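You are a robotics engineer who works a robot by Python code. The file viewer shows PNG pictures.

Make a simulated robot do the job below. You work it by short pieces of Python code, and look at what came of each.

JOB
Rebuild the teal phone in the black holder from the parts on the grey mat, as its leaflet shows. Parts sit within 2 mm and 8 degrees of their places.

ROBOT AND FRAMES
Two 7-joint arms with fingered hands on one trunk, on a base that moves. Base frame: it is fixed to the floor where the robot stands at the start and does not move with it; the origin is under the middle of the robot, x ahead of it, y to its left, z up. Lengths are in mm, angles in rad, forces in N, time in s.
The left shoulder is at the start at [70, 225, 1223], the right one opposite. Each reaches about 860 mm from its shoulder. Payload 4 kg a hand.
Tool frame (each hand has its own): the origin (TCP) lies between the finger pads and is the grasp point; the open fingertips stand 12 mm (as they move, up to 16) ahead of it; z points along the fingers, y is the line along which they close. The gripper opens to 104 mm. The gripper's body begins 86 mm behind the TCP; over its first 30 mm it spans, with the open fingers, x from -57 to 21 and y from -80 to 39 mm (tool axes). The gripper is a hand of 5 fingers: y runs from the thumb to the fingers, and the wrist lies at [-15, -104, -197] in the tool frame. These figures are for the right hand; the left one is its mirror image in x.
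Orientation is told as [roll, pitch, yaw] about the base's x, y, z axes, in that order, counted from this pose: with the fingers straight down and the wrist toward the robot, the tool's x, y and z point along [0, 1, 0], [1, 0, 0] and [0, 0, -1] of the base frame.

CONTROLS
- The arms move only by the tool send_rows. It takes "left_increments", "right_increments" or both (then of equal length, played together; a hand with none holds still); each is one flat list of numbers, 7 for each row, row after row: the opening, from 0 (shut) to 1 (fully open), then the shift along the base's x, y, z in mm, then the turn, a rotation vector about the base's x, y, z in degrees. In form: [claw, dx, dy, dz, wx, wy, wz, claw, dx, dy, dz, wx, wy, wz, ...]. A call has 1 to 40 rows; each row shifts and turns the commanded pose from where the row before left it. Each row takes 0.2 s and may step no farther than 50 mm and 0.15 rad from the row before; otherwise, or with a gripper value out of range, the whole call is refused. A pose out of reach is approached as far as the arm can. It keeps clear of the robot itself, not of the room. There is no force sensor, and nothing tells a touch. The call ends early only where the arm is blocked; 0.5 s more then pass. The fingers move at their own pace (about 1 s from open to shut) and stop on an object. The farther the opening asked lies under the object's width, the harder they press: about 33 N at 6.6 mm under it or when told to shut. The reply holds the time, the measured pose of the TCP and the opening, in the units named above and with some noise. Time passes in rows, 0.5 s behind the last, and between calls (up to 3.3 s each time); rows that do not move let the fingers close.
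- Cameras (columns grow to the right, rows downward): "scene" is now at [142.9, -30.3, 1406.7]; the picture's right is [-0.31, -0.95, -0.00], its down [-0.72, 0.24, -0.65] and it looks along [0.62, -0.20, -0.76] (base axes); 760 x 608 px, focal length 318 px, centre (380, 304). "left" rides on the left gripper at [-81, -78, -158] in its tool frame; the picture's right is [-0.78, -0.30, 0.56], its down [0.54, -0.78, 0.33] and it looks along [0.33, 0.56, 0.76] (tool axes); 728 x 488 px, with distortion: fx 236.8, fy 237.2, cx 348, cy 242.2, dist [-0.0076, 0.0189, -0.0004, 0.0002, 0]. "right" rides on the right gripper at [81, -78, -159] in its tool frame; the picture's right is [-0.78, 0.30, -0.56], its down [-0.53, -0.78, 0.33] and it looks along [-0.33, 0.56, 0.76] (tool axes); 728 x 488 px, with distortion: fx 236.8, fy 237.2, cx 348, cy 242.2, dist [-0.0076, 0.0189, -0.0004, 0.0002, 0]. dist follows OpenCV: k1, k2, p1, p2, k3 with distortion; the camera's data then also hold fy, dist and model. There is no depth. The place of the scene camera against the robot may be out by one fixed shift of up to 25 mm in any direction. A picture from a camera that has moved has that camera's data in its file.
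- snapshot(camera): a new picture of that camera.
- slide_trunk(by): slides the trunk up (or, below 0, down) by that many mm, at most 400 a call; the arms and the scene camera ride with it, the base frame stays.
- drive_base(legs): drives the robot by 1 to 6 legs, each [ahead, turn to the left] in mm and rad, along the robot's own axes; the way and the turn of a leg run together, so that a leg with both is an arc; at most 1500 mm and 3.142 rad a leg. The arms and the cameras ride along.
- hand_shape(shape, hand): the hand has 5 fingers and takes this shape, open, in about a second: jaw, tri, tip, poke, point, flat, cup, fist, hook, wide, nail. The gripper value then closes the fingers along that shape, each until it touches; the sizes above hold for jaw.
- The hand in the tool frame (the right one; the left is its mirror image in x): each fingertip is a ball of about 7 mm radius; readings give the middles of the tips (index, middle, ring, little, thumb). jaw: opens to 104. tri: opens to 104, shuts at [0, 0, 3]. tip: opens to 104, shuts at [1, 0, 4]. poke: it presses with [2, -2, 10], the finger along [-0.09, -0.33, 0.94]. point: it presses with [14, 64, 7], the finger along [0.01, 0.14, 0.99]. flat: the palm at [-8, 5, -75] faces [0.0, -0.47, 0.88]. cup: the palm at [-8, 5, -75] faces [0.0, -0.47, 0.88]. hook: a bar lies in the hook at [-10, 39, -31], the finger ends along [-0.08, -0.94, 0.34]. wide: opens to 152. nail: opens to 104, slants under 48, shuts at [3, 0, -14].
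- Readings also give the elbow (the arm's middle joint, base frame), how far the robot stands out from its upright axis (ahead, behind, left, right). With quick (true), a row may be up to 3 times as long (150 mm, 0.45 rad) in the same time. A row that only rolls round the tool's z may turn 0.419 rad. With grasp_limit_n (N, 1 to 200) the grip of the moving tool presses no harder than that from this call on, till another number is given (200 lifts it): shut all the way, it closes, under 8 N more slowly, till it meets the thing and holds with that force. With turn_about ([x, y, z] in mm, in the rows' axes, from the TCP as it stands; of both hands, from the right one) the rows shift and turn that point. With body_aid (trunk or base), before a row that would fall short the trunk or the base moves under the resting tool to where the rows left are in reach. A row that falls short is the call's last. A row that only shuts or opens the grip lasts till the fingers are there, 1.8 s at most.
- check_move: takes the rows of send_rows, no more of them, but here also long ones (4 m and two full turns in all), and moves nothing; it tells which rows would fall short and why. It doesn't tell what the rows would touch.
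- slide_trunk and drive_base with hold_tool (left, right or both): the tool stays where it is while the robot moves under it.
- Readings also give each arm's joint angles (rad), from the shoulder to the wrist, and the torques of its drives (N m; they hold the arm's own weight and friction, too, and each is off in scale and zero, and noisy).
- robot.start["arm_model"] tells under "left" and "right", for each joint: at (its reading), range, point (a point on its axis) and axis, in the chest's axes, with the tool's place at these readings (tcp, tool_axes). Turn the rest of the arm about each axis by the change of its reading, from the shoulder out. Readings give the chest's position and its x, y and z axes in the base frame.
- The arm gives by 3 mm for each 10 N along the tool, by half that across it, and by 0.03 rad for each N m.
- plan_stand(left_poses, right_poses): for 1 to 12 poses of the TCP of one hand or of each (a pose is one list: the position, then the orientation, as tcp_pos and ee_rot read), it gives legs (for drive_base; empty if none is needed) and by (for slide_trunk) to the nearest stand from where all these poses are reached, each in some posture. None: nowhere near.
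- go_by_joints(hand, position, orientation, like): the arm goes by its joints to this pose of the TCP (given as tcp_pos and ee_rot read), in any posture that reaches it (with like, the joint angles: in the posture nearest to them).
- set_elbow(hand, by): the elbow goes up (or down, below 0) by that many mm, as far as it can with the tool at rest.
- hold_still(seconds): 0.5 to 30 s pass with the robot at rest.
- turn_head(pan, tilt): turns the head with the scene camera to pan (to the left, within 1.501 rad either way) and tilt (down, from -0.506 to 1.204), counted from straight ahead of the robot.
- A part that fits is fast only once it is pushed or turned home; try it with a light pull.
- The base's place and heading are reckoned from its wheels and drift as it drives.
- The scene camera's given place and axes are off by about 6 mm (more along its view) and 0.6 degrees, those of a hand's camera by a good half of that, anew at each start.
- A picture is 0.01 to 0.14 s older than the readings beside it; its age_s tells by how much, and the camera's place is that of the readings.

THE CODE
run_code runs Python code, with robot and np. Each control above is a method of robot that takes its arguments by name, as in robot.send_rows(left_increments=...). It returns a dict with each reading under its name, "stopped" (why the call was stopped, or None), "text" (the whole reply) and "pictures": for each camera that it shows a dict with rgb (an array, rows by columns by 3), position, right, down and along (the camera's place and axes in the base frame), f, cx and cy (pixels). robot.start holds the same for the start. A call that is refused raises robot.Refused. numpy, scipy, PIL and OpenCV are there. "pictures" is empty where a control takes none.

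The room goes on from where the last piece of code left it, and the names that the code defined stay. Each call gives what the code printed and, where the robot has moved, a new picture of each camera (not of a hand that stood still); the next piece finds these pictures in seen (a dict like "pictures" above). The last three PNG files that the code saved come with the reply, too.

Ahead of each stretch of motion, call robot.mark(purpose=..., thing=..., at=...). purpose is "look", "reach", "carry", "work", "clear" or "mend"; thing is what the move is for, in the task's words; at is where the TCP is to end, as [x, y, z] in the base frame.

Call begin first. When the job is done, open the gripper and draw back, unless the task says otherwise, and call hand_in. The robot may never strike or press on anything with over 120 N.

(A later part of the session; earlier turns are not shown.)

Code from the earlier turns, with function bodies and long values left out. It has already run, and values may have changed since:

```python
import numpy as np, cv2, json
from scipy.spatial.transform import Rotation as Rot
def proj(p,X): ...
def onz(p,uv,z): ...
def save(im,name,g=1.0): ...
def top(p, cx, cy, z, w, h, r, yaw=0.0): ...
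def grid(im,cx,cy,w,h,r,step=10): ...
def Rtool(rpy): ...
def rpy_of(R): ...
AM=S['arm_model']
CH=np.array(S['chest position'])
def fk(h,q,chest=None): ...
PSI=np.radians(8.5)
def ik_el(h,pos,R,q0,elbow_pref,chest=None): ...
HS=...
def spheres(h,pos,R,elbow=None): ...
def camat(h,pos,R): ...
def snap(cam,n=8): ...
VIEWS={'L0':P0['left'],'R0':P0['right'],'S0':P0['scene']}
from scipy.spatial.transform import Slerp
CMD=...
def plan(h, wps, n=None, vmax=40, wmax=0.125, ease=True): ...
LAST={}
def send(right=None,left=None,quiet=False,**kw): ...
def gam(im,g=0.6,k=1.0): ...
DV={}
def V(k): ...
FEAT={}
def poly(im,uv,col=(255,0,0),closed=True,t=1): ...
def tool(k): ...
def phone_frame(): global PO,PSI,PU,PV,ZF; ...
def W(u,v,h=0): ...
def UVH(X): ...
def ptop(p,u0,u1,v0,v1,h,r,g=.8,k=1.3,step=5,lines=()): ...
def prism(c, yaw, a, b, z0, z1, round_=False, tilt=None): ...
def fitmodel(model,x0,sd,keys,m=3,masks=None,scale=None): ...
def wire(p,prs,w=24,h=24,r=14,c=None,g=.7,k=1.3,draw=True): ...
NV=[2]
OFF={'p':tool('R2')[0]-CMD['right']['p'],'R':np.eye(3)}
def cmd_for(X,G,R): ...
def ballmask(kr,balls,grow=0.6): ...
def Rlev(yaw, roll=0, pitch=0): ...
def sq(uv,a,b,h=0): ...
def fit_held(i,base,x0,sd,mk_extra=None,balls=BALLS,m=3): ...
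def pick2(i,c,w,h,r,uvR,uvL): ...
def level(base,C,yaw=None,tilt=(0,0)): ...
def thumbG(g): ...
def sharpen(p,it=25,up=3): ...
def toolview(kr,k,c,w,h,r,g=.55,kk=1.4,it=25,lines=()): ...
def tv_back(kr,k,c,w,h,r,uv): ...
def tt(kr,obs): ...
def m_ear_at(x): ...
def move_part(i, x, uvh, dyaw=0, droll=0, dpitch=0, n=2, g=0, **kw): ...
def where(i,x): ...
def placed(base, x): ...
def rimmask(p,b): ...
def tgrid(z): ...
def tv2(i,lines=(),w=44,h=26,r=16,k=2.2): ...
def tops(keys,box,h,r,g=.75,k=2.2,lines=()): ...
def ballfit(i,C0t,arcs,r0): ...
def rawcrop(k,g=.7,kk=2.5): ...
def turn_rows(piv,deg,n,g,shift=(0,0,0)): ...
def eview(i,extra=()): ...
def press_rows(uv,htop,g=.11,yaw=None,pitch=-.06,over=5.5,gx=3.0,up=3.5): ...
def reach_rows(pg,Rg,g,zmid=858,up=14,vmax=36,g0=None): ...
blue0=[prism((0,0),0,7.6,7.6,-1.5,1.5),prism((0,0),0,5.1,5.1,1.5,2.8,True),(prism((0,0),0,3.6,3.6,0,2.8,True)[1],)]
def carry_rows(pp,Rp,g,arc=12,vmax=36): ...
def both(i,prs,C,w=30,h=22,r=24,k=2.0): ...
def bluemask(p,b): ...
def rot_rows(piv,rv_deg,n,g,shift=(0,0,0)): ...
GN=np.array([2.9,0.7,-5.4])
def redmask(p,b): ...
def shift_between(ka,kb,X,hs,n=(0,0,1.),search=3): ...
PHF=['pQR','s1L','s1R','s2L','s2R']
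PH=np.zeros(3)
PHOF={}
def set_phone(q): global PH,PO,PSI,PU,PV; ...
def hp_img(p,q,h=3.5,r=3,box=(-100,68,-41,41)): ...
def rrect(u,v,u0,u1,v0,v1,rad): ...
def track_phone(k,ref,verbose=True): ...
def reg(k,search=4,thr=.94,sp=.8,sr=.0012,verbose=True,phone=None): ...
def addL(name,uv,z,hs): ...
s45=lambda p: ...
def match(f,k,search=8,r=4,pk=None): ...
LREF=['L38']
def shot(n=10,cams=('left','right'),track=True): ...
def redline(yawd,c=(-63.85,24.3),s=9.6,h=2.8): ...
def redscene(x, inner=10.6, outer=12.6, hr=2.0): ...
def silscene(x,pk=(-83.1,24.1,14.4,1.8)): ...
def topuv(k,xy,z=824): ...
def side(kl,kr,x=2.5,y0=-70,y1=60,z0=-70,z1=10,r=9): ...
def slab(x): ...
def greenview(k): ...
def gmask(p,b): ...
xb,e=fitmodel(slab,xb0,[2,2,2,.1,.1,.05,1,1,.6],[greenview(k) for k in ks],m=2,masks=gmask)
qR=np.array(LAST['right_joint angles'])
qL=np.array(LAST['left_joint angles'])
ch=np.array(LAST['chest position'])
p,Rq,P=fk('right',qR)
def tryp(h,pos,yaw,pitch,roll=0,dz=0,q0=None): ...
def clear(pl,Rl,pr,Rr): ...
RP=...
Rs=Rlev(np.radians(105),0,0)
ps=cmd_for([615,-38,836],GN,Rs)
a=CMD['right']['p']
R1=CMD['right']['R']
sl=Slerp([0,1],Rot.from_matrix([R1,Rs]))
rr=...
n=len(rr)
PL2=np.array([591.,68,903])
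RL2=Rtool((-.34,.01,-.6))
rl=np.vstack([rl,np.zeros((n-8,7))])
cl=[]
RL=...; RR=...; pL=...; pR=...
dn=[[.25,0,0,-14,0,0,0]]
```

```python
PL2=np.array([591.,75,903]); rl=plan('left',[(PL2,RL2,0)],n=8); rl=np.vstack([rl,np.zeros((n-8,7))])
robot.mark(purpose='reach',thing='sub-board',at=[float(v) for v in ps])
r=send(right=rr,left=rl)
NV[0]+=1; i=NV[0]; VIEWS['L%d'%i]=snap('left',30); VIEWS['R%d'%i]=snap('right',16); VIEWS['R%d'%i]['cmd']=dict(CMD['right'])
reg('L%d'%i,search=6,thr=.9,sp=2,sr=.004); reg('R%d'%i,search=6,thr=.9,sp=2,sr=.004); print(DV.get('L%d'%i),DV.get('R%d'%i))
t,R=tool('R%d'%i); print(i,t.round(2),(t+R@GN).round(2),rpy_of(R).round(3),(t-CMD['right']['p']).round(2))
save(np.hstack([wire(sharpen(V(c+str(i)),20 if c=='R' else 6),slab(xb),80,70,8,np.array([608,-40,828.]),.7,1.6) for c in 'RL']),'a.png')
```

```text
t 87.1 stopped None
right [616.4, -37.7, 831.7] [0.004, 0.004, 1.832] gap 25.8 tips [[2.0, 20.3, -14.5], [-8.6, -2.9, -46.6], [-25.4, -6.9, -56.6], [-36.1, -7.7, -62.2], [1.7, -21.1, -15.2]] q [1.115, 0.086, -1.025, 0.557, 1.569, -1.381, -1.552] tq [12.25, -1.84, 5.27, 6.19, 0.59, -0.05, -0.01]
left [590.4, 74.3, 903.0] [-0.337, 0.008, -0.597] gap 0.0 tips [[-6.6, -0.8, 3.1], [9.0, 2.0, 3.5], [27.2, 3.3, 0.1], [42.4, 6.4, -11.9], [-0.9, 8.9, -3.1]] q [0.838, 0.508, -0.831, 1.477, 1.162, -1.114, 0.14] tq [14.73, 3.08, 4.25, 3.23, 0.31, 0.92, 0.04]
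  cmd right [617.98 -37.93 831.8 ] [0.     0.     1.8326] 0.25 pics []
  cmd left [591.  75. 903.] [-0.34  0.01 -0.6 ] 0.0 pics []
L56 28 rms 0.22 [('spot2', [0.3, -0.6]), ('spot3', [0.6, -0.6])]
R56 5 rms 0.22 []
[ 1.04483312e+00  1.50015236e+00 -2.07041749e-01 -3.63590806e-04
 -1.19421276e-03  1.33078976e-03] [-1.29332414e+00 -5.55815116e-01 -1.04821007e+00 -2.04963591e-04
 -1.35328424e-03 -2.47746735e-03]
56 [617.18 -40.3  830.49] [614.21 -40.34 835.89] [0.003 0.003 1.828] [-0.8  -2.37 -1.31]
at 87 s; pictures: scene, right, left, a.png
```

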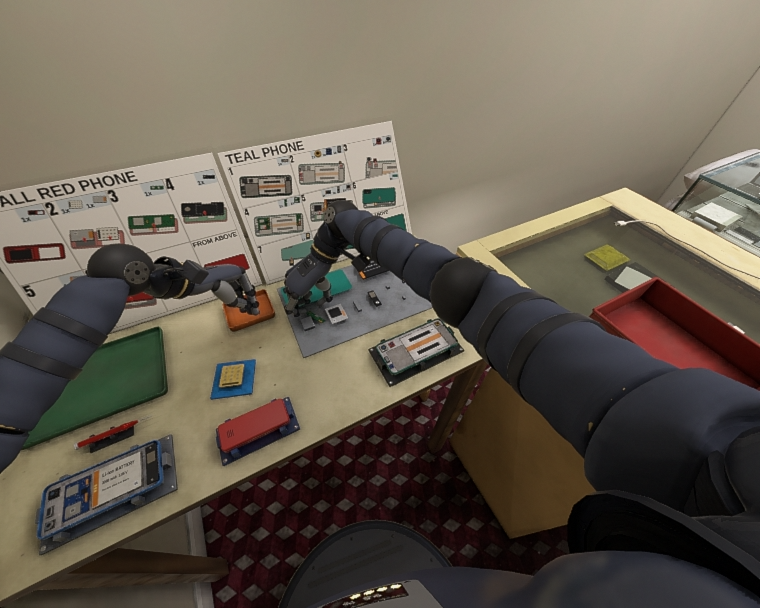

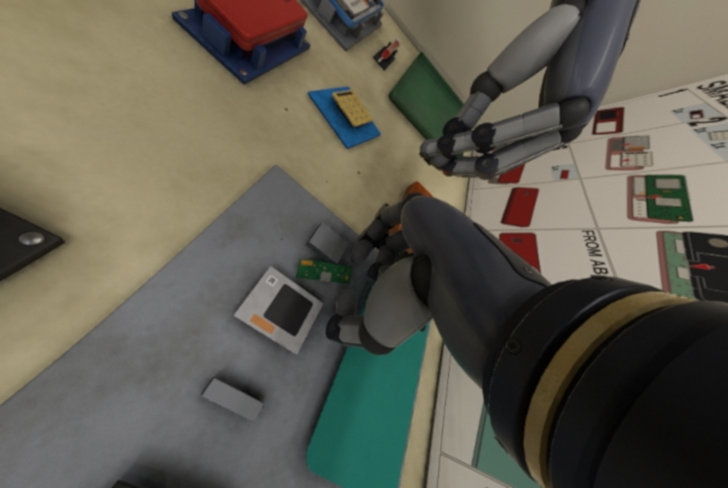

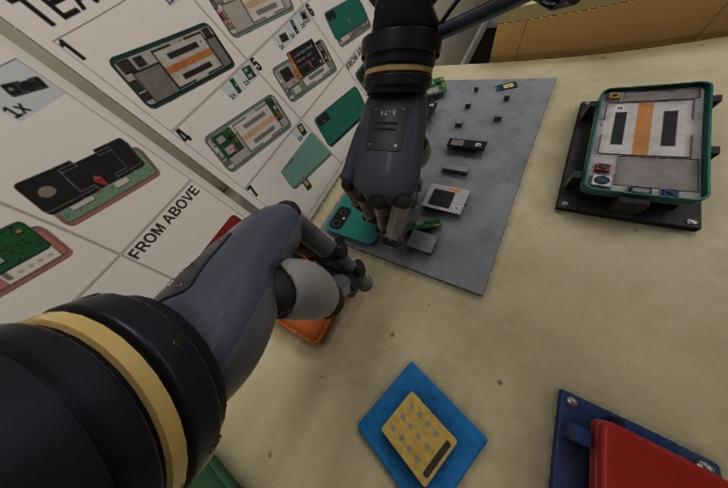

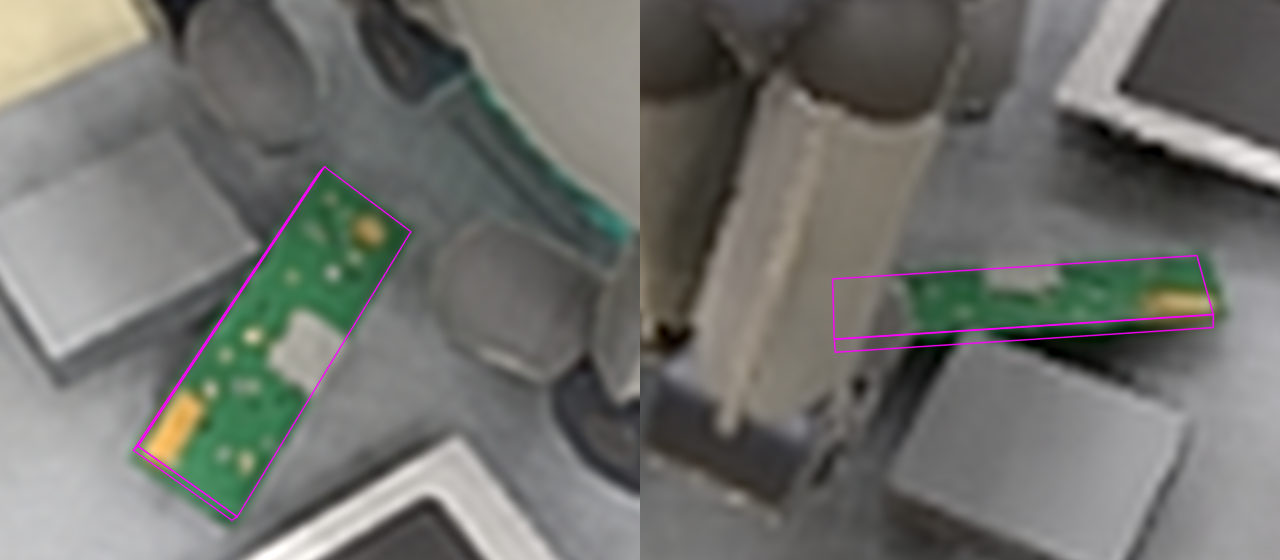

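```python
ims=[]
RIS=np.array([[602.7,-32.9],[599.3,-10.2],[570.2,-14.9],[573.6,-37.6]]); SHD=np.array([[612.7,-68.1],[566.3,-75.5],[572.3,-112.5],[618.7,-105.1]])
for k in ['R56','L56','L55b']:
    p=sharpen(V(k),20 if k[0]=='R' else 6); im=grid(gam(np.clip(top(p,610,-60,830,120,100,5.5),0,255),.7,1.6),610,-60,120,100,5.5,5)
    for Q,z in((RIS,829.8),(SHD,831.6)):
        X=onz(p,proj(p,np.c_[Q,[z]*4]),830); poly(im,np.c_[(0-X[:,1])*5.5,(660-X[:,0])*5.5],(255,0,255))
    ims.append(im)
save(np.hstack(ims[:2]),'a.png')
def boxdist(P,Q,z0,z1):
    out=[]
    for p in P:
        d=-cv2.pointPolygonTest((Q*1.0).astype(np.float32),(float(p[0]),float(p[1])),True); dz=max(z0-p[2],p[2]-z1,0); out.append(np.hypot(max(d,0),dz))
    return np.array(out)
def fingers(t,R,g):
    a=np.linspace(0,1,12)[:,None]
    I=np.array([3,g/2+7.2,-12.8])*(1-a)+np.array([3,g/2+24,-16])*a; T=np.array([2.2,-g/2-8,-14])*(1-a)+np.array([1.5,-g/2-29,-21.5])*a
    return t+I@R.T,t+T@R.T
lo,hi,_=slab(xb)[0]; ed=np.vstack([np.linspace(hi[a],hi[b],40) for a,b in((0,3),(3,2),(2,1))])
for c,yaw in(((615,-38),105),((614.5,-37.5),105),((614,-37),108),((613.5,-36.5),110)):
    R=Rlev(np.radians(yaw)); o=[]
    for z in(830,827,824,821.7):
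        t=np.array([*c,z])-R@GN; I,T=fingers(t,R,25.8)
        o.append([boxdist(I,RIS,820,829.8).min()-6.4,np.linalg.norm(I[:,None]-ed,axis=2).min()-6.4,boxdist(T,SHD,829.8,831.6).min()-7.9,np.linalg.norm(T[:,None]-ed,axis=2).min()-7.9])
    I,T=fingers(t,R,10)
    print(c,yaw,np.min(o,0).round(1),'closed',round(boxdist(I,RIS,820,829.8).min()-6.4,1),round(boxdist(T,SHD,829.8,831.6).min()-7.9,1))
```

```text
(615, -38) 105 [ 1.6  1.2  3.1 11.5] closed 2.1 3.9
(614.5, -37.5) 105 [ 1.2  1.9  2.8 10.9] closed 1.7 3.6
(614, -37) 108 [-0.6  3.   4.  10.6] closed -0.1 4.8
(613.5, -36.5) 110 [-1.9  3.8  4.7 10.2] closed -1.3 5.5
at 87 s; pictures: a.png
```

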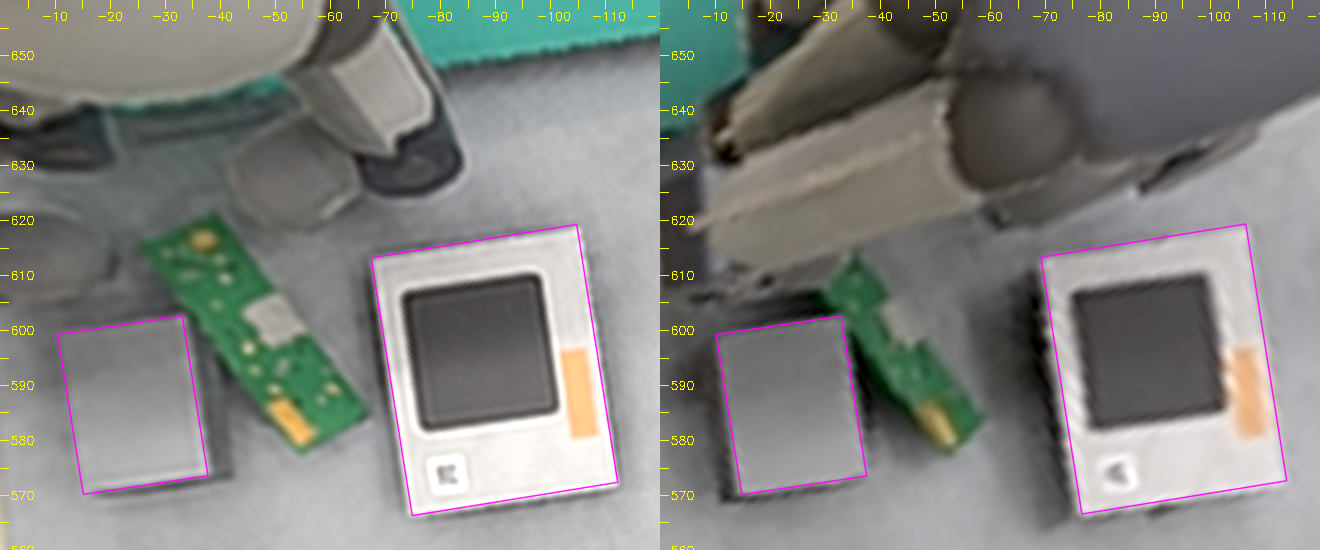

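```python
print({n:(f['ref'],f['static'],f['X'].round().tolist(),f['hs']) for n,f in FEAT.items()}); print(PHF)
track_phone('L56','L47b')
save(np.vstack([ptop(sharpen(V('L56'),6),-102,70,-43,43,1.5,7.5,.8,1.4),ptop(sharpen(V('L47b'),6),-102,70,-43,43,1.5,7.5,.8,1.4)]),'a.png')
```

```text
{'pQR': ('R2', False, [482.0, -276.0, 841.0], 5), 's1L': ('R2', False, [470.0, -219.0, 841.0], 7), 's1R': ('R2', False, [479.0, -269.0, 841.0], 6.5), 's2L': ('R2', False, [437.0, -224.0, 841.0], 7), 's2R': ('R2', False, [445.0, -275.0, 841.0], 7), 'spkQR': ('L0', True, [596.0, -188.0, 833.0], 5.5), 'spkG': ('L0', True, [623.0, -184.0, 832.0], 10), 'shQR': ('L0', True, [574.0, -81.0, 831.0], 5), 'shB': ('L0', True, [597.0, -89.0, 832.0], 15), 'shO': ('L0', True, [589.0, -105.0, 832.0], 8), 'batQR': ('L0', True, [697.0, -250.0, 834.0], 6), 'batT': ('L0', True, [721.0, -212.0, 834.0], 16), 'batC': ('L0', True, [708.0, -177.0, 834.0], 7), 'main1': ('L0', True, [716.0, -288.0, 832.0], 11), 'main2': ('L0', True, [733.0, -306.0, 832.0], 10), 'isl': ('L0', True, [699.0, -3.0, 830.0], 16), 'sub': ('L0', True, [602.0, -47.0, 825.0], 9), 'matFR': ('L0', False, [768.0, -331.0, 820.0], 9), 'dirt1': ('L0', True, [557.0, -49.0, 822.0], 4), 'silver': ('L0', False, [641.0, -230.0, 834.0], 5.5), 'earG': ('L0', False, [597.0, -254.0, 833.0], 5), 'simG': ('L1', True, [613.0, -333.0, 823.0], 8), 'l6': ('L0', True, [871.0, -212.0, 971.0], 14), 'l5': ('L0', True, [849.0, -79.0, 972.0], 14), 'l2': ('L0', True, [892.0, -72.0, 1047.0], 14), 'lisl8': ('L0', True, [802.0, -113.0, 883.0], 18), 'lisl9': ('L0', True, [819.0, -240.0, 875.0], 20), 'lFROM': ('L0', True, [833.0, -237.0, 900.0], 18), 'lsim': ('L0', True, [768.0, -17.0, 853.0], 14), 'lsimI': ('L0', True, [802.0, -70.0, 896.0], 14), 'lisl6': ('L0', True, [865.0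, -245.0, 952.0], 16), 'lbat': ('L0', True, [839.0, -175.0, 928.0], 14), 'lgold': ('L0', True, [903.0, -135.0, 1048.0], 14), 'lsh': ('L0', True, [838.0, -110.0, 945.0], 16), 'lmb': ('L0', True, [845.0, -64.0, 971.0], 14), 'hs1': ('L1', True, [482.0, -140.0, 824.0], 7), 'hs2': ('L1', True, [399.0, -154.0, 824.0], 6), 'spot1': ('L1', True, [425.0, -134.0, 820.0], 5), 'spot2': ('L1', True, [465.0, 61.0, 820.0], 5), 'spot3': ('L1', True, [560.0, 82.0, 820.0], 5), 'matNLc': ('L1', True, [506.0, -2.0, 822.0], 8), 'matNRc': ('L1', True, [560.0, -359.0, 822.0], 10), 'spot4': ('L1', True, [524.0, -412.0, 820.0], 8)}
['pQR', 's1L', 's1R', 's2L', 's2R']
phone L56 [-0.62  0.34] deg 0.4 v at u=-85: -0.25 info [ 373. 2573.] area 7014
at 87 s; pictures: a.png
```

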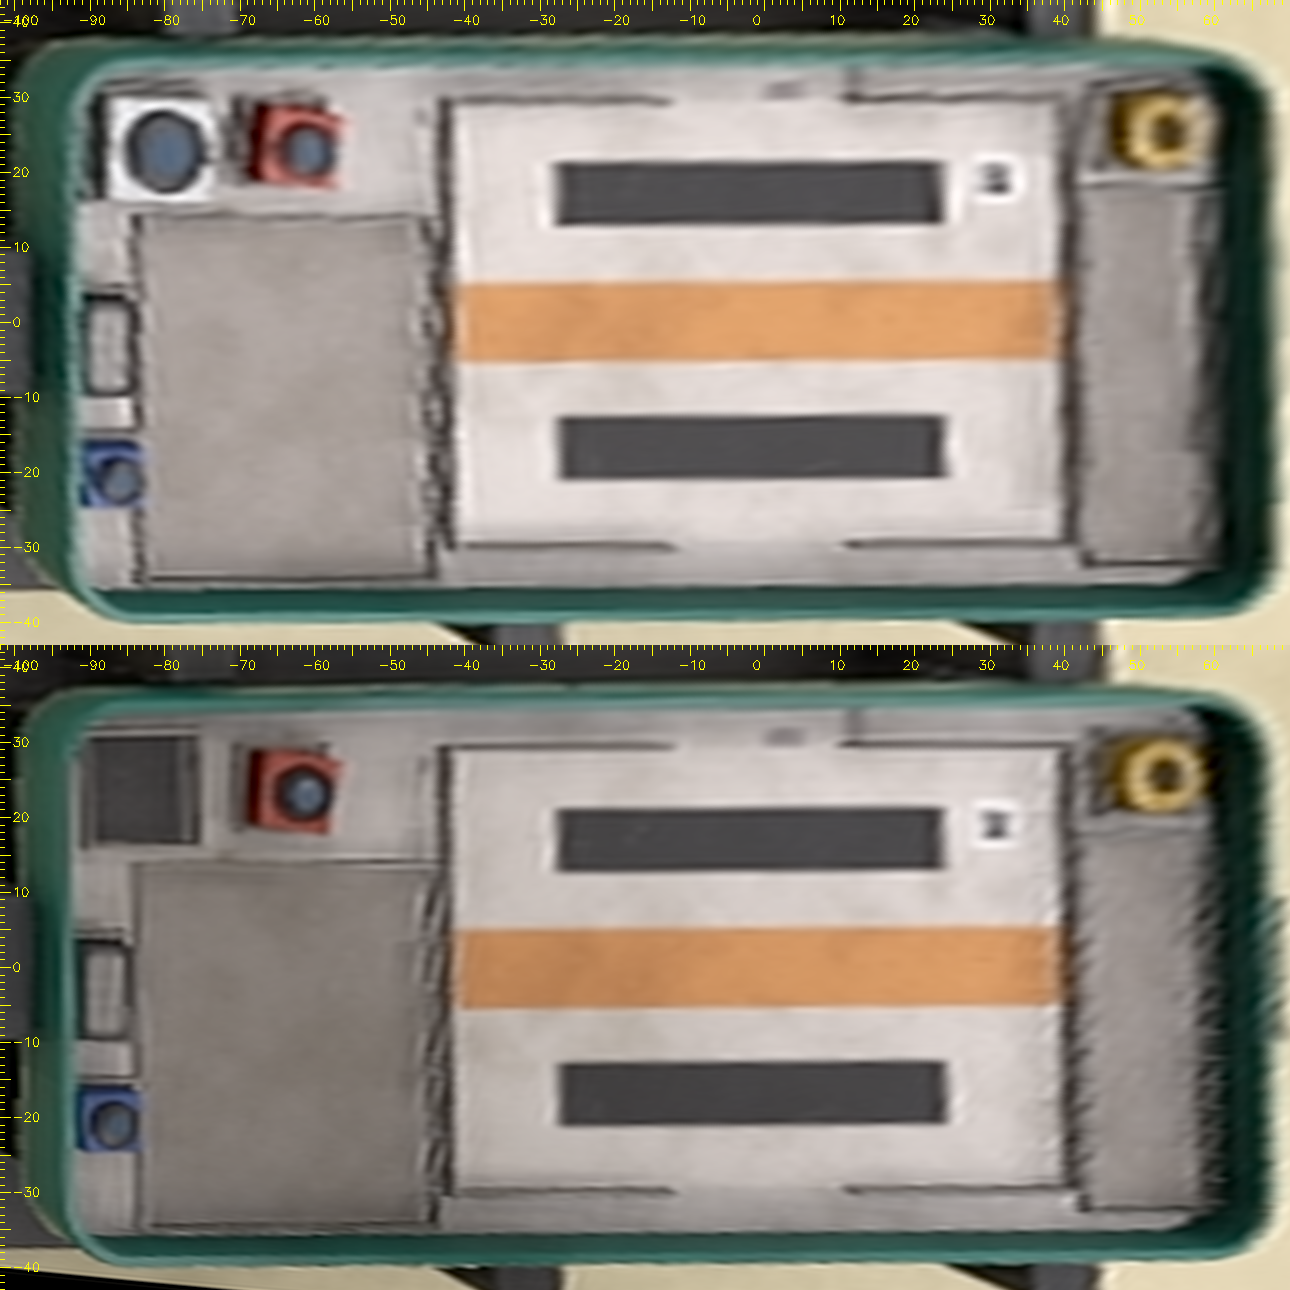

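```python
def redscene2(x):
    # u v htop | rv(3) | side lensh lensD inner | pocket u v inner hr
    pc=W(x[10],x[11],0); hr=x[13]
    base=[prism((0,0),0,x[6],x[6],-(x[2]-hr),0),prism((0,0),0,x[8],x[8],0,x[7],True),(prism((0,0),0,x[9],x[9],0,x[7],True)[1],)]
    return [prism(pc,PSI,x[12]+1.8,x[12]+1.8,ZF,ZF+hr),(prism(pc,PSI,x[12],x[12],ZF,ZF+hr)[1],)]+placed(base,x[:6])
x0=np.array([-64,24.2,3.1,0,0,-.08,9.7,1.2,7.2,4.4,-64,24.3,10.5,1.8]); sd=np.array([.5,.5,.5,.03,.03,.2,.3,.3,.3,.4,.3,.3,.2,.3])
PHsave=PH.copy(); res={}
for k in ['L47b','L49','L56','R54','R53','R52','R51']:
    set_phone(PHOF['L'+k[1:]]); 
    j=k[1:]; mk=ballmask('R'+j,[(3.0,14.2,-12.3,7),(2.2,-14.5,-14,8.6),(1.5,-21,-16,8.6),(1.5,-28,-19,8.6),(3.5,21,-13.5,7)]) if k[0]=='R' else None
    x,e=fitmodel(redscene2,x0,sd,[k],m=1,masks=mk,scale=np.array([.05]*14)); res[k]=x
    print(k,x[:3].round(2),np.degrees(x[3:6]).round(1),x[6:].round(1),round(e,1))
ims=[]
for k in ['L47b','L56','R54','R52']:
    set_phone(PHOF['L'+k[1:]]); ims.append(ptop(sharpen(V(k),20 if k[0]=='R' else 6),-74,-54,14,34,3.0,16,.8,1.7))
set_phone(PHsave)
g=[np.repeat(a[...,1:2],3,2) for a in ims]
save(np.vstack([np.hstack(ims),np.hstack(g)]),'a.png')
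```

```text
L47b [-64.08  24.14   3.12] [ 2.3  0.4 -8.2] [ 10.    1.3   7.4   4.5 -64.1  24.1  10.2   1.2] 3.7
L49 [-63.98  24.12   2.89] [ 1.7  0.8 -7.5] [  9.7   1.3   7.4   4.6 -64.   24.   10.1   1.2] 4.4
L56 [-64.02  23.88   3.45] [ 1.3  0.3 -7.7] [  9.9   1.1   7.3   4.6 -64.4  24.1  10.    1.8] 13.1
R54 [-64.35  24.3    3.17] [  5.8   2.3 -11.9] [  9.7   1.3   7.2   4.5 -65.4  23.7  10.5   2.1] 5.1
R53 [-64.17  24.63   3.17] [ 8.   2.2 -5.8] [  9.8   1.1   7.4   4.3 -65.6  23.4  10.6   2.4] 5.7
R52 [-64.25  24.43   3.14] [ 6.2  5.9 -9.2] [ 10.    1.2   7.3   4.4 -64.7  23.7  10.8   1.8] 5.7
R51 [-64.45  24.13   3.55] [  8.    0.2 -10.2] [  9.8   1.3   7.3   4.5 -64.3  23.7  10.5   1.6] 4.6
at 87 s; pictures: a.png
```

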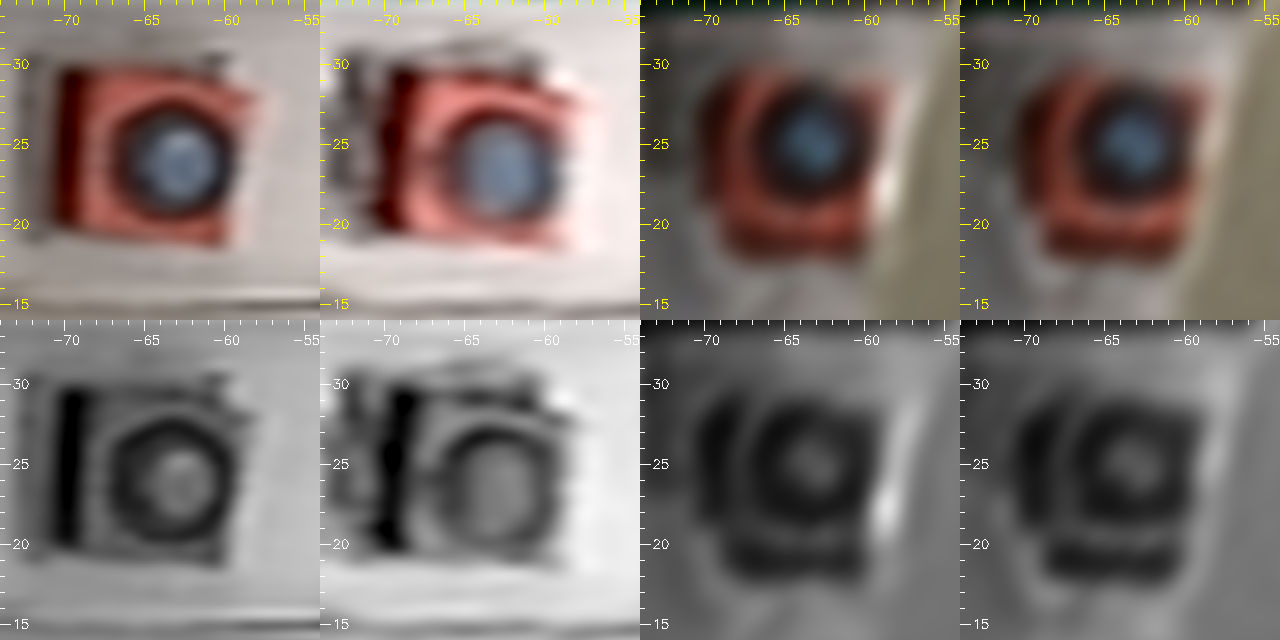

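```python
def camscene(pk,inner):
    def f(x):
        pc=W(x[10],x[11],0); hr=x[13]
        base=[prism((0,0),0,x[6],x[6],-(x[2]-hr),0),prism((0,0),0,x[8],x[8],0,x[7],True),(prism((0,0),0,x[9],x[9],0,x[7],True)[1],)]
        return [prism(pc,PSI,x[12]+1.8,x[12]+1.8,ZF,ZF+hr),(prism(pc,PSI,x[12],x[12],ZF,ZF+hr)[1],)]+placed(base,x[:6])
    return f
set_phone(PHOF['L56'])
x,e=fitmodel(redscene2,[-83,24.1,3.4,0,0,0,13.6,.9,10.5,6.5,-83.1,24.1,14.4,1.6],sd,['L56'],m=1,scale=np.array([.05]*14)); print('silver',x[:3].round(2),np.degrees(x[3:6]).round(1),x[6:].round(1),round(e,1))
print([ (np.ptp(p[0][:,0]).round(1),p[0][0,2].round(1),p[1][0,2].round(1)) for p in blue0 if len(p)==3])
for k in['L56','L47b']:
    set_phone(PHOF[k]); x,e=fitmodel(redscene2,[-88.9,-19.5,2.6,0,0,0,7.8,1,5.5,3.5,-88.9,-19.5,8.6,1.4],sd,[k],m=1,scale=np.array([.05]*14)); print('blue',x[:3].round(2),np.degrees(x[3:6]).round(1),x[6:].round(1),round(e,1))
ims=[]
for k in['L36','L38','L54','L56']:
    set_phone(PHOF[k]); ims.append(ptop(sharpen(V(k),6),-96,-70,-28,36,3,13,.8,1.7))
set_phone(PHOF['L56']); save(np.hstack(ims),'a.png')
```

```text
silver [-82.86  23.83   3.84] [ 0.2 -0.6 -1.1] [ 13.7   0.8  10.8   7.1 -83.5  22.9  15.3   0.8] 11.2
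[(np.float64(7.6), np.float64(-1.5), np.float64(1.5)), (np.float64(5.1), np.float64(1.5), np.float64(2.8))]
blue [-89.83 -19.     4.42] [ 0.3 -4.4  1.3] [  7.5   1.2   5.9   3.6 -88.7 -18.8   8.7   2.1] 11.7
blue [-88.97 -19.27   3.59] [ 1.1 -0.6  1.2] [  7.7   1.    5.8   3.4 -89.1 -19.4   7.9   1.6] 5.8
Traceback (most recent call last):
  File "code108", line 14, in <module>
    set_phone(PHOF[k]); ims.append(ptop(sharpen(V(k),6),-96,-70,-28,36,3,13,.8,1.7))
              ~~~~^^^
KeyError: 'L36'
at 87 s; pictures: none, as the robot has not moved
```

```python
# fixed marks for the left camera's new place
for n_,f in list(FEAT.items()):
    if f['static'] and not f.get('only')=='right' and not n_.endswith('_2'):
        m=match(f,'L56',4)
        if m is not None and m[1]>.88:
            FEAT[n_+'_2']=dict(ref='L56',X=f['X'].copy(),hs=f['hs'],n=f['n'],obs={'L56':proj(V('L56'),f['X'])[0],'x':None},q={},static=True,only='left')
        if f.get('only')=='left': f['static']=False
        else: f['only']='right'
def addL(name,X,hs,ref='L56',only='left'): FEAT[name]=dict(ref=ref,X=np.array(X,float),hs=hs,n=np.array([0,0,1.]),obs={ref:proj(V(ref),X)[0],'x':None},q={},static=True,only=only)
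p=V('L56')
for nm,uv,z,hs in[('bl1',(413,364),823,9),('bl2',(487,440),823,9),('bl3',(359,426),823,9),('rs1',(572,402),824,7),('sp5',(392,334),820,5),('sp6',(499,382),820,5),('ris1',(467,105),826,7),('ris2',(506,98),826,7),('ris3',(497,120),826,7),('ris4',(459,125),826,7),('ris5',(454,171),828,12),('ris6',(436,236),829.8,8)]:
    addL(nm,onz(p,[uv],z)[0],hs)
print([n_ for n_,f in FEAT.items() if f['static'] and f.get('only')=='left']); LREF[0]='L56'
def gone(*names):
    for n_ in names:
        for q in(n_,n_+'_2'):
            if q in FEAT: FEAT[q]['static']=False
g=.25; GT=np.array([1.8,-(26/2+2.2),-5.4]); Rm=Rlev(PSI+np.radians(85),0,np.radians(-8))
OFF['p']=np.array([-.8,-2.2,-.8]); pm=cmd_for(W(-55.5,22.8,6.0),GT,Rm); a=CMD['right']['p']; sl=Slerp([0,1],Rot.from_matrix([CMD['right']['R'],Rm]))
rows=plan('right',[(a+[-4,-4,14],None,g),((a+pm)/2*[1,1,0]+[0,0,864],sl(.55).as_matrix(),g),(pm+[0,0,10],Rm,g),(pm,None,g)],vmax=36); print(np.round(rows,1))
robot.mark(purpose='mend',thing='square the red camera in its pocket',at=[float(v) for v in pm])
r=send(right=rows); i=shot(12); t,R=tool('R%d'%i); print(UVH(t+R@GT).round(2))
save(tops(['R%d'%i,'L%d'%i],(-96,-40,5,42),3,12),'a.png')
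```

```text
['spkQR_2', 'spkG_2', 'shQR_2', 'shB_2', 'shO_2', 'batQR_2', 'main1_2', 'isl_2', 'sub_2', 'dirt1_2', 'simG_2', 'l5_2', 'lisl8_2', 'lisl9_2', 'lFROM_2', 'lsim_2', 'lsimI_2', 'lbat_2', 'lsh_2', 'lmb_2', 'hs1_2', 'hs2_2', 'spot1_2', 'spot2_2', 'spot3_2', 'matNLc_2', 'matNRc_2', 'spot4_2', 'bl1', 'bl2', 'bl3', 'rs1', 'sp5', 'sp6', 'ris1', 'ris2', 'ris3', 'ris4', 'ris5', 'ris6']
[[  0.2  -1.3  -1.3   7.4   0.    0.    0. ]
 [  0.2  -3.9  -3.8   7.9   0.2   0.   -0.2]
 [  0.2 -11.2 -10.2   6.5   1.    0.2  -1.3]
 [  0.2 -19.9 -17.8   5.9   1.2   0.2  -1.5]
 [  0.2 -24.2 -21.5   3.8   1.3   0.2  -1.6]
 [  0.2 -22.8 -20.5   0.5   1.2   0.2  -1.5]
 [  0.2 -26.6 -24.   -1.4   1.    0.2  -1.3]
 [  0.2 -22.6 -20.4  -2.6   0.9   0.2  -1.2]
 [  0.2 -11.9 -10.7  -3.4   0.8   0.1  -1. ]
 [  0.2  -1.6  -1.5  -4.7   0.4   0.1  -0.5]
 [  0.2   0.    0.   -7.3   0.    0.    0. ]]
t 89.6 stopped None
right [471.4, -169.1, 845.5] [-0.001, -0.142, 1.661] gap 25.8 tips [[2.0, 20.3, -14.5], [-8.6, -2.9, -46.6], [-25.4, -6.9, -56.6], [-36.1, -7.7, -62.2], [1.7, -21.1, -15.2]] q [0.686, 0.815, -0.892, 1.588, 1.744, -1.208, -1.234] tq [7.61, 4.41, 8.59, 5.86, 0.55, 0.1, 0.08]
  cmd right [ 471.78 -169.64  844.43] [ 0.     -0.1396  1.6557] 0.25 pics []
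L57 37 rms 0.14 [('ris6', [-0.5, 0.9])]
phone L57 [-0.62  0.41] deg 0.4 v at u=-85: -0.18 info [265. 604.] area 1779
R57 5 rms 0.1 []
shot 57 tool [ 472.22 -171.22  843.95] [ 0.0038 -0.1436  1.6585] off [ 0.45 -1.58 -0.48] [3.6 4.1 3.2]
[-55.61  23.78   6.26]
at 90 s; pictures: scene, right, a.png
```

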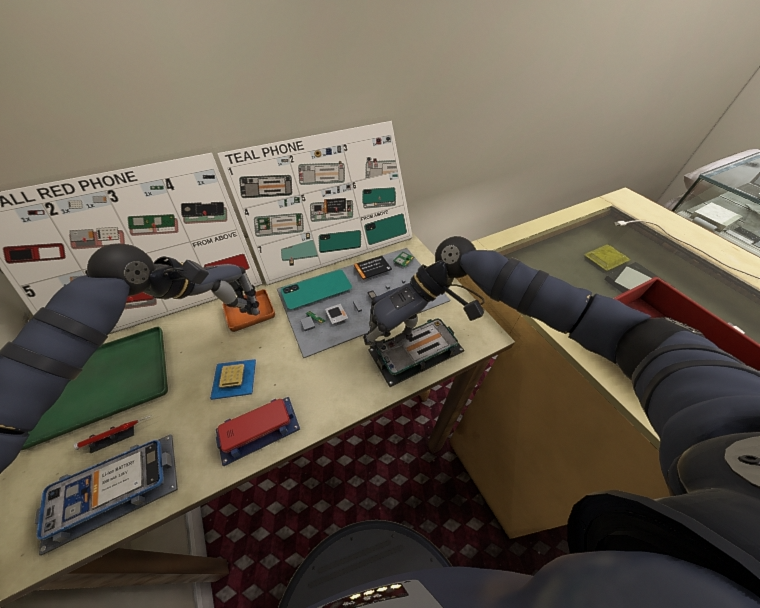

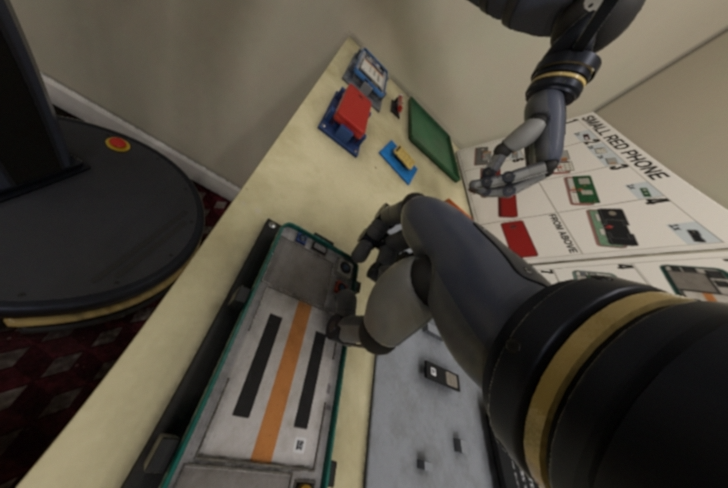

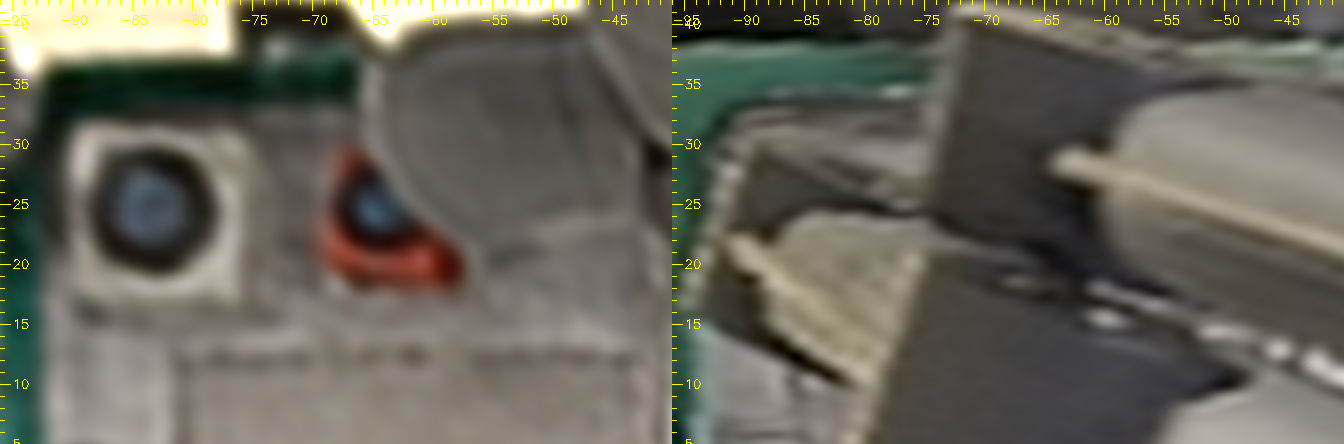

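```python
rows=[[g,*(-PV*.9+[0,0,-2.4]),0,0,0],[g,*(-PU*1.0+[0,0,-1.8]),0,0,0],[g,*(-PU*2.0),0,0,0],[g,*(-PU*2.0),0,0,0]]
r=send(right=rows,grasp_limit_n=15); i=shot(12); t,R=tool('R%d'%i); print(UVH(t+R@GT).round(2))
save(tops(['R%d'%(i-1),'R%d'%i],(-80,-45,10,38),3,18),'a.png')
```

```text
t 90.7 stopped None
right [470.0, -164.3, 840.7] [-0.001, -0.14, 1.661] gap 26.3 tips [[2.0, 20.3, -14.5], [-8.6, -2.9, -46.6], [-25.4, -6.9, -56.6], [-36.1, -7.7, -62.2], [1.7, -21.1, -15.2]] q [0.679, 0.806, -0.897, 1.59, 1.733, -1.197, -1.23] tq [7.7, 4.15, 8.64, 6.73, 0.73, 0.13, 0.09]
  cmd right [ 470.03 -164.87  840.23] [ 0.     -0.1396  1.6557] 0.25 pics []
L58 38 rms 0.11 [('ris6', [-0.3, 0.6])]
phone L58 [-0.67  0.45] deg 0.46 v at u=-85: -0.23 info [208. 549.] area 1489
R58 5 rms 0.24 [('spkQR', [-0.5, 0.5])]
shot 58 tool [ 470.34 -167.1   839.2 ] [ 0.0028 -0.1438  1.6605] off [ 0.31 -2.23 -1.03] [3.9 3.1 5.1]
[-59.91  22.68   1.51]
at 91 s; pictures: scene, right, a.png
```

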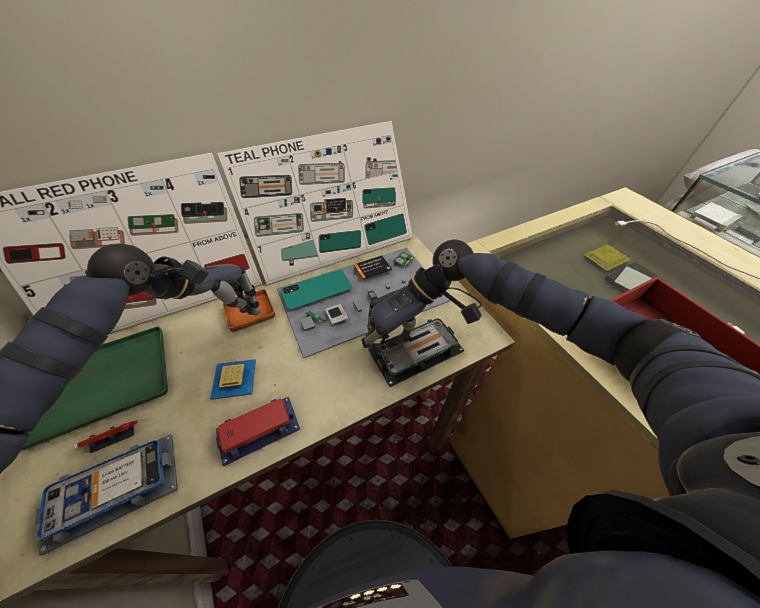

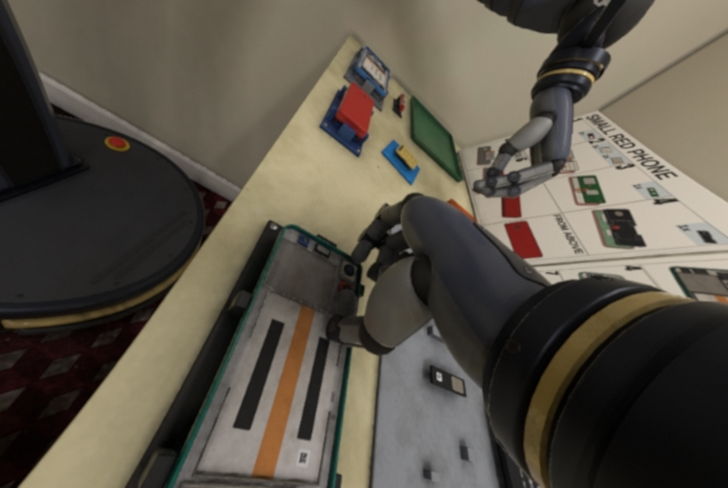

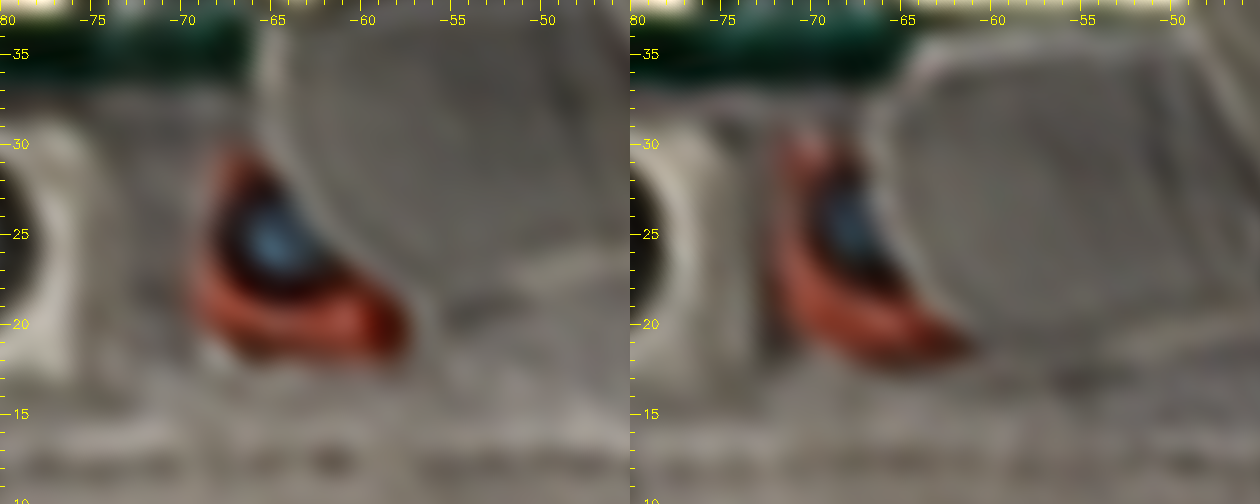

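```python
VIEWS['R58b']=snap('right',40); reg('R58b'); VIEWS['R58b']['cmd']=dict(CMD['right'])
B3=[(2.2,-21.3,-14,8.2),(1.8,-27,-16,8.2),(1.5,-33,-18,8.2)]
rb=[prism((0,0),0,9.7,9.7,-1.45,1.45),prism((0,0),0,7.3,7.3,1.45,2.7,True),(prism((0,0),0,4.5,4.5,0,2.7,True)[1],)]
f=lambda x:placed(rb,x)
for k,x0 in(('R57',[-64,24.2,1.9,0,0,-.13]),('R58b',[-65.5,24.3,3,-.3,0,0]),('R58b',[-66,24.3,3,0,0,0])):
    x,e=fitmodel(f,x0,[1,.4,1,.25,.1,.1],[k],m=1,masks=ballmask(k,B3),scale=np.array([.04]*6)); print(k,x[:3].round(2),np.degrees(x[3:]).round(1),round(e,1))
    if k=='R57': x57=x
pk=[(np.array(sq((-64,24.2),10.5,10.5,1.6)),)]
C=W(-64,24,3)
save(np.vstack([np.hstack([wire(sharpen(V(k),25),f(xx)+pk,30,22,22,C,.7,2.2,d) for k,xx in(('R57',x57),('R58b',x))]) for d in(True,False)]),'a.png')
```

```text
R58b 5 rms 0.24 [('spkQR', [-0.5, 0.5])]
R57 [-63.45  24.16   1.34] [-1.5  2.7 -7.9] 2.1
R58b [-65.49  24.16   2.56] [11.   2.5 -3.2] 2.4
R58b [-66.71  23.82   2.35] [28.9  1.6 -8.4] 2.9
at 91 s; pictures: a.png
```

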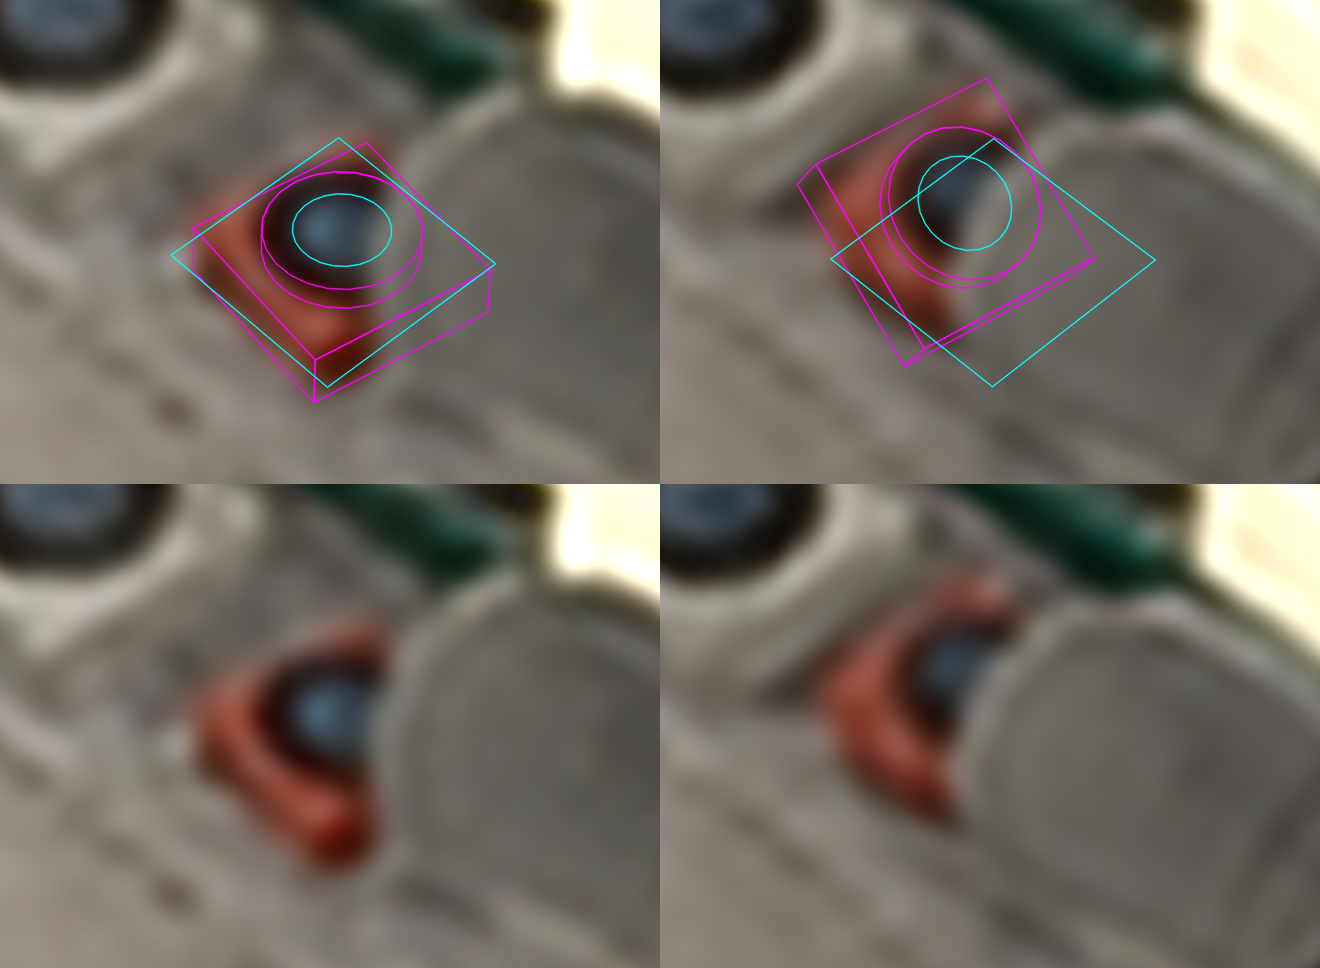

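```python
r=send(right=[[g,*(PU*2+[0,0,.3]),0,0,0],[g,*(PU*2.5+[0,0,.5]),0,0,0]]); i=shot(25); t,R=tool('R%d'%i); print(UVH(t+R@GT).round(2))
k='R%d'%i
for x0 in([-65.5,24.3,3,-.3,0,0],[-66,24.3,3,.2,0,0],[-64,24.3,2,0,0,0]):
    x,e=fitmodel(f,x0,[1,.4,1,.25,.1,.1],[k],m=1,masks=ballmask(k,B3),scale=np.array([.04]*6)); print(k,x[:3].round(2),np.degrees(x[3:]).round(1),round(e,1))
save(np.vstack([np.hstack([wire(sharpen(V(k_),25),f(xx)+pk,30,22,22,C,.7,2.2,d) for k_,xx in(('R57',x57),(k,x))]) for d in(True,False)]),'a.png')
```

```text
t 91.6 stopped None
right [471.3, -168.9, 842.7] [0.001, -0.142, 1.659] gap 25.5 tips [[2.0, 20.3, -14.5], [-8.6, -2.9, -46.6], [-25.4, -6.9, -56.6], [-36.1, -7.7, -62.2], [2.5, -20.5, -13.5]] q [0.679, 0.812, -0.892, 1.585, 1.74, -1.204, -1.241] tq [7.94, 5.1, 8.93, 5.65, 0.65, 0.04, -0.02]
  cmd right [ 470.81 -169.3   841.03] [ 0.     -0.1396  1.6557] 0.25 pics []
L59 37 rms 0.14 [('ris6', [-0.4, 0.9])]
phone L59 [-0.62  0.4 ] deg 0.39 v at u=-85: -0.19 info [239. 600.] area 1747
R59 5 rms 0.18 []
shot 59 tool [ 471.44 -171.37  840.23] [ 0.0022 -0.1429  1.6586] off [ 0.63 -2.07 -0.8 ] [3.1 2.5 3.1]
[-55.6   22.98   2.56]
R59 [-64.02  24.4    2.11] [-9.5 -0.5 -0.2] 2.1
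R59 [-63.96  24.21   2.4 ] [-5.5 -1.6 -1.8] 2.7
R59 [-63.97  24.29   2.06] [-6.9  0.4 -0.5] 1.5
at 92 s; pictures: scene, right, a.png
```

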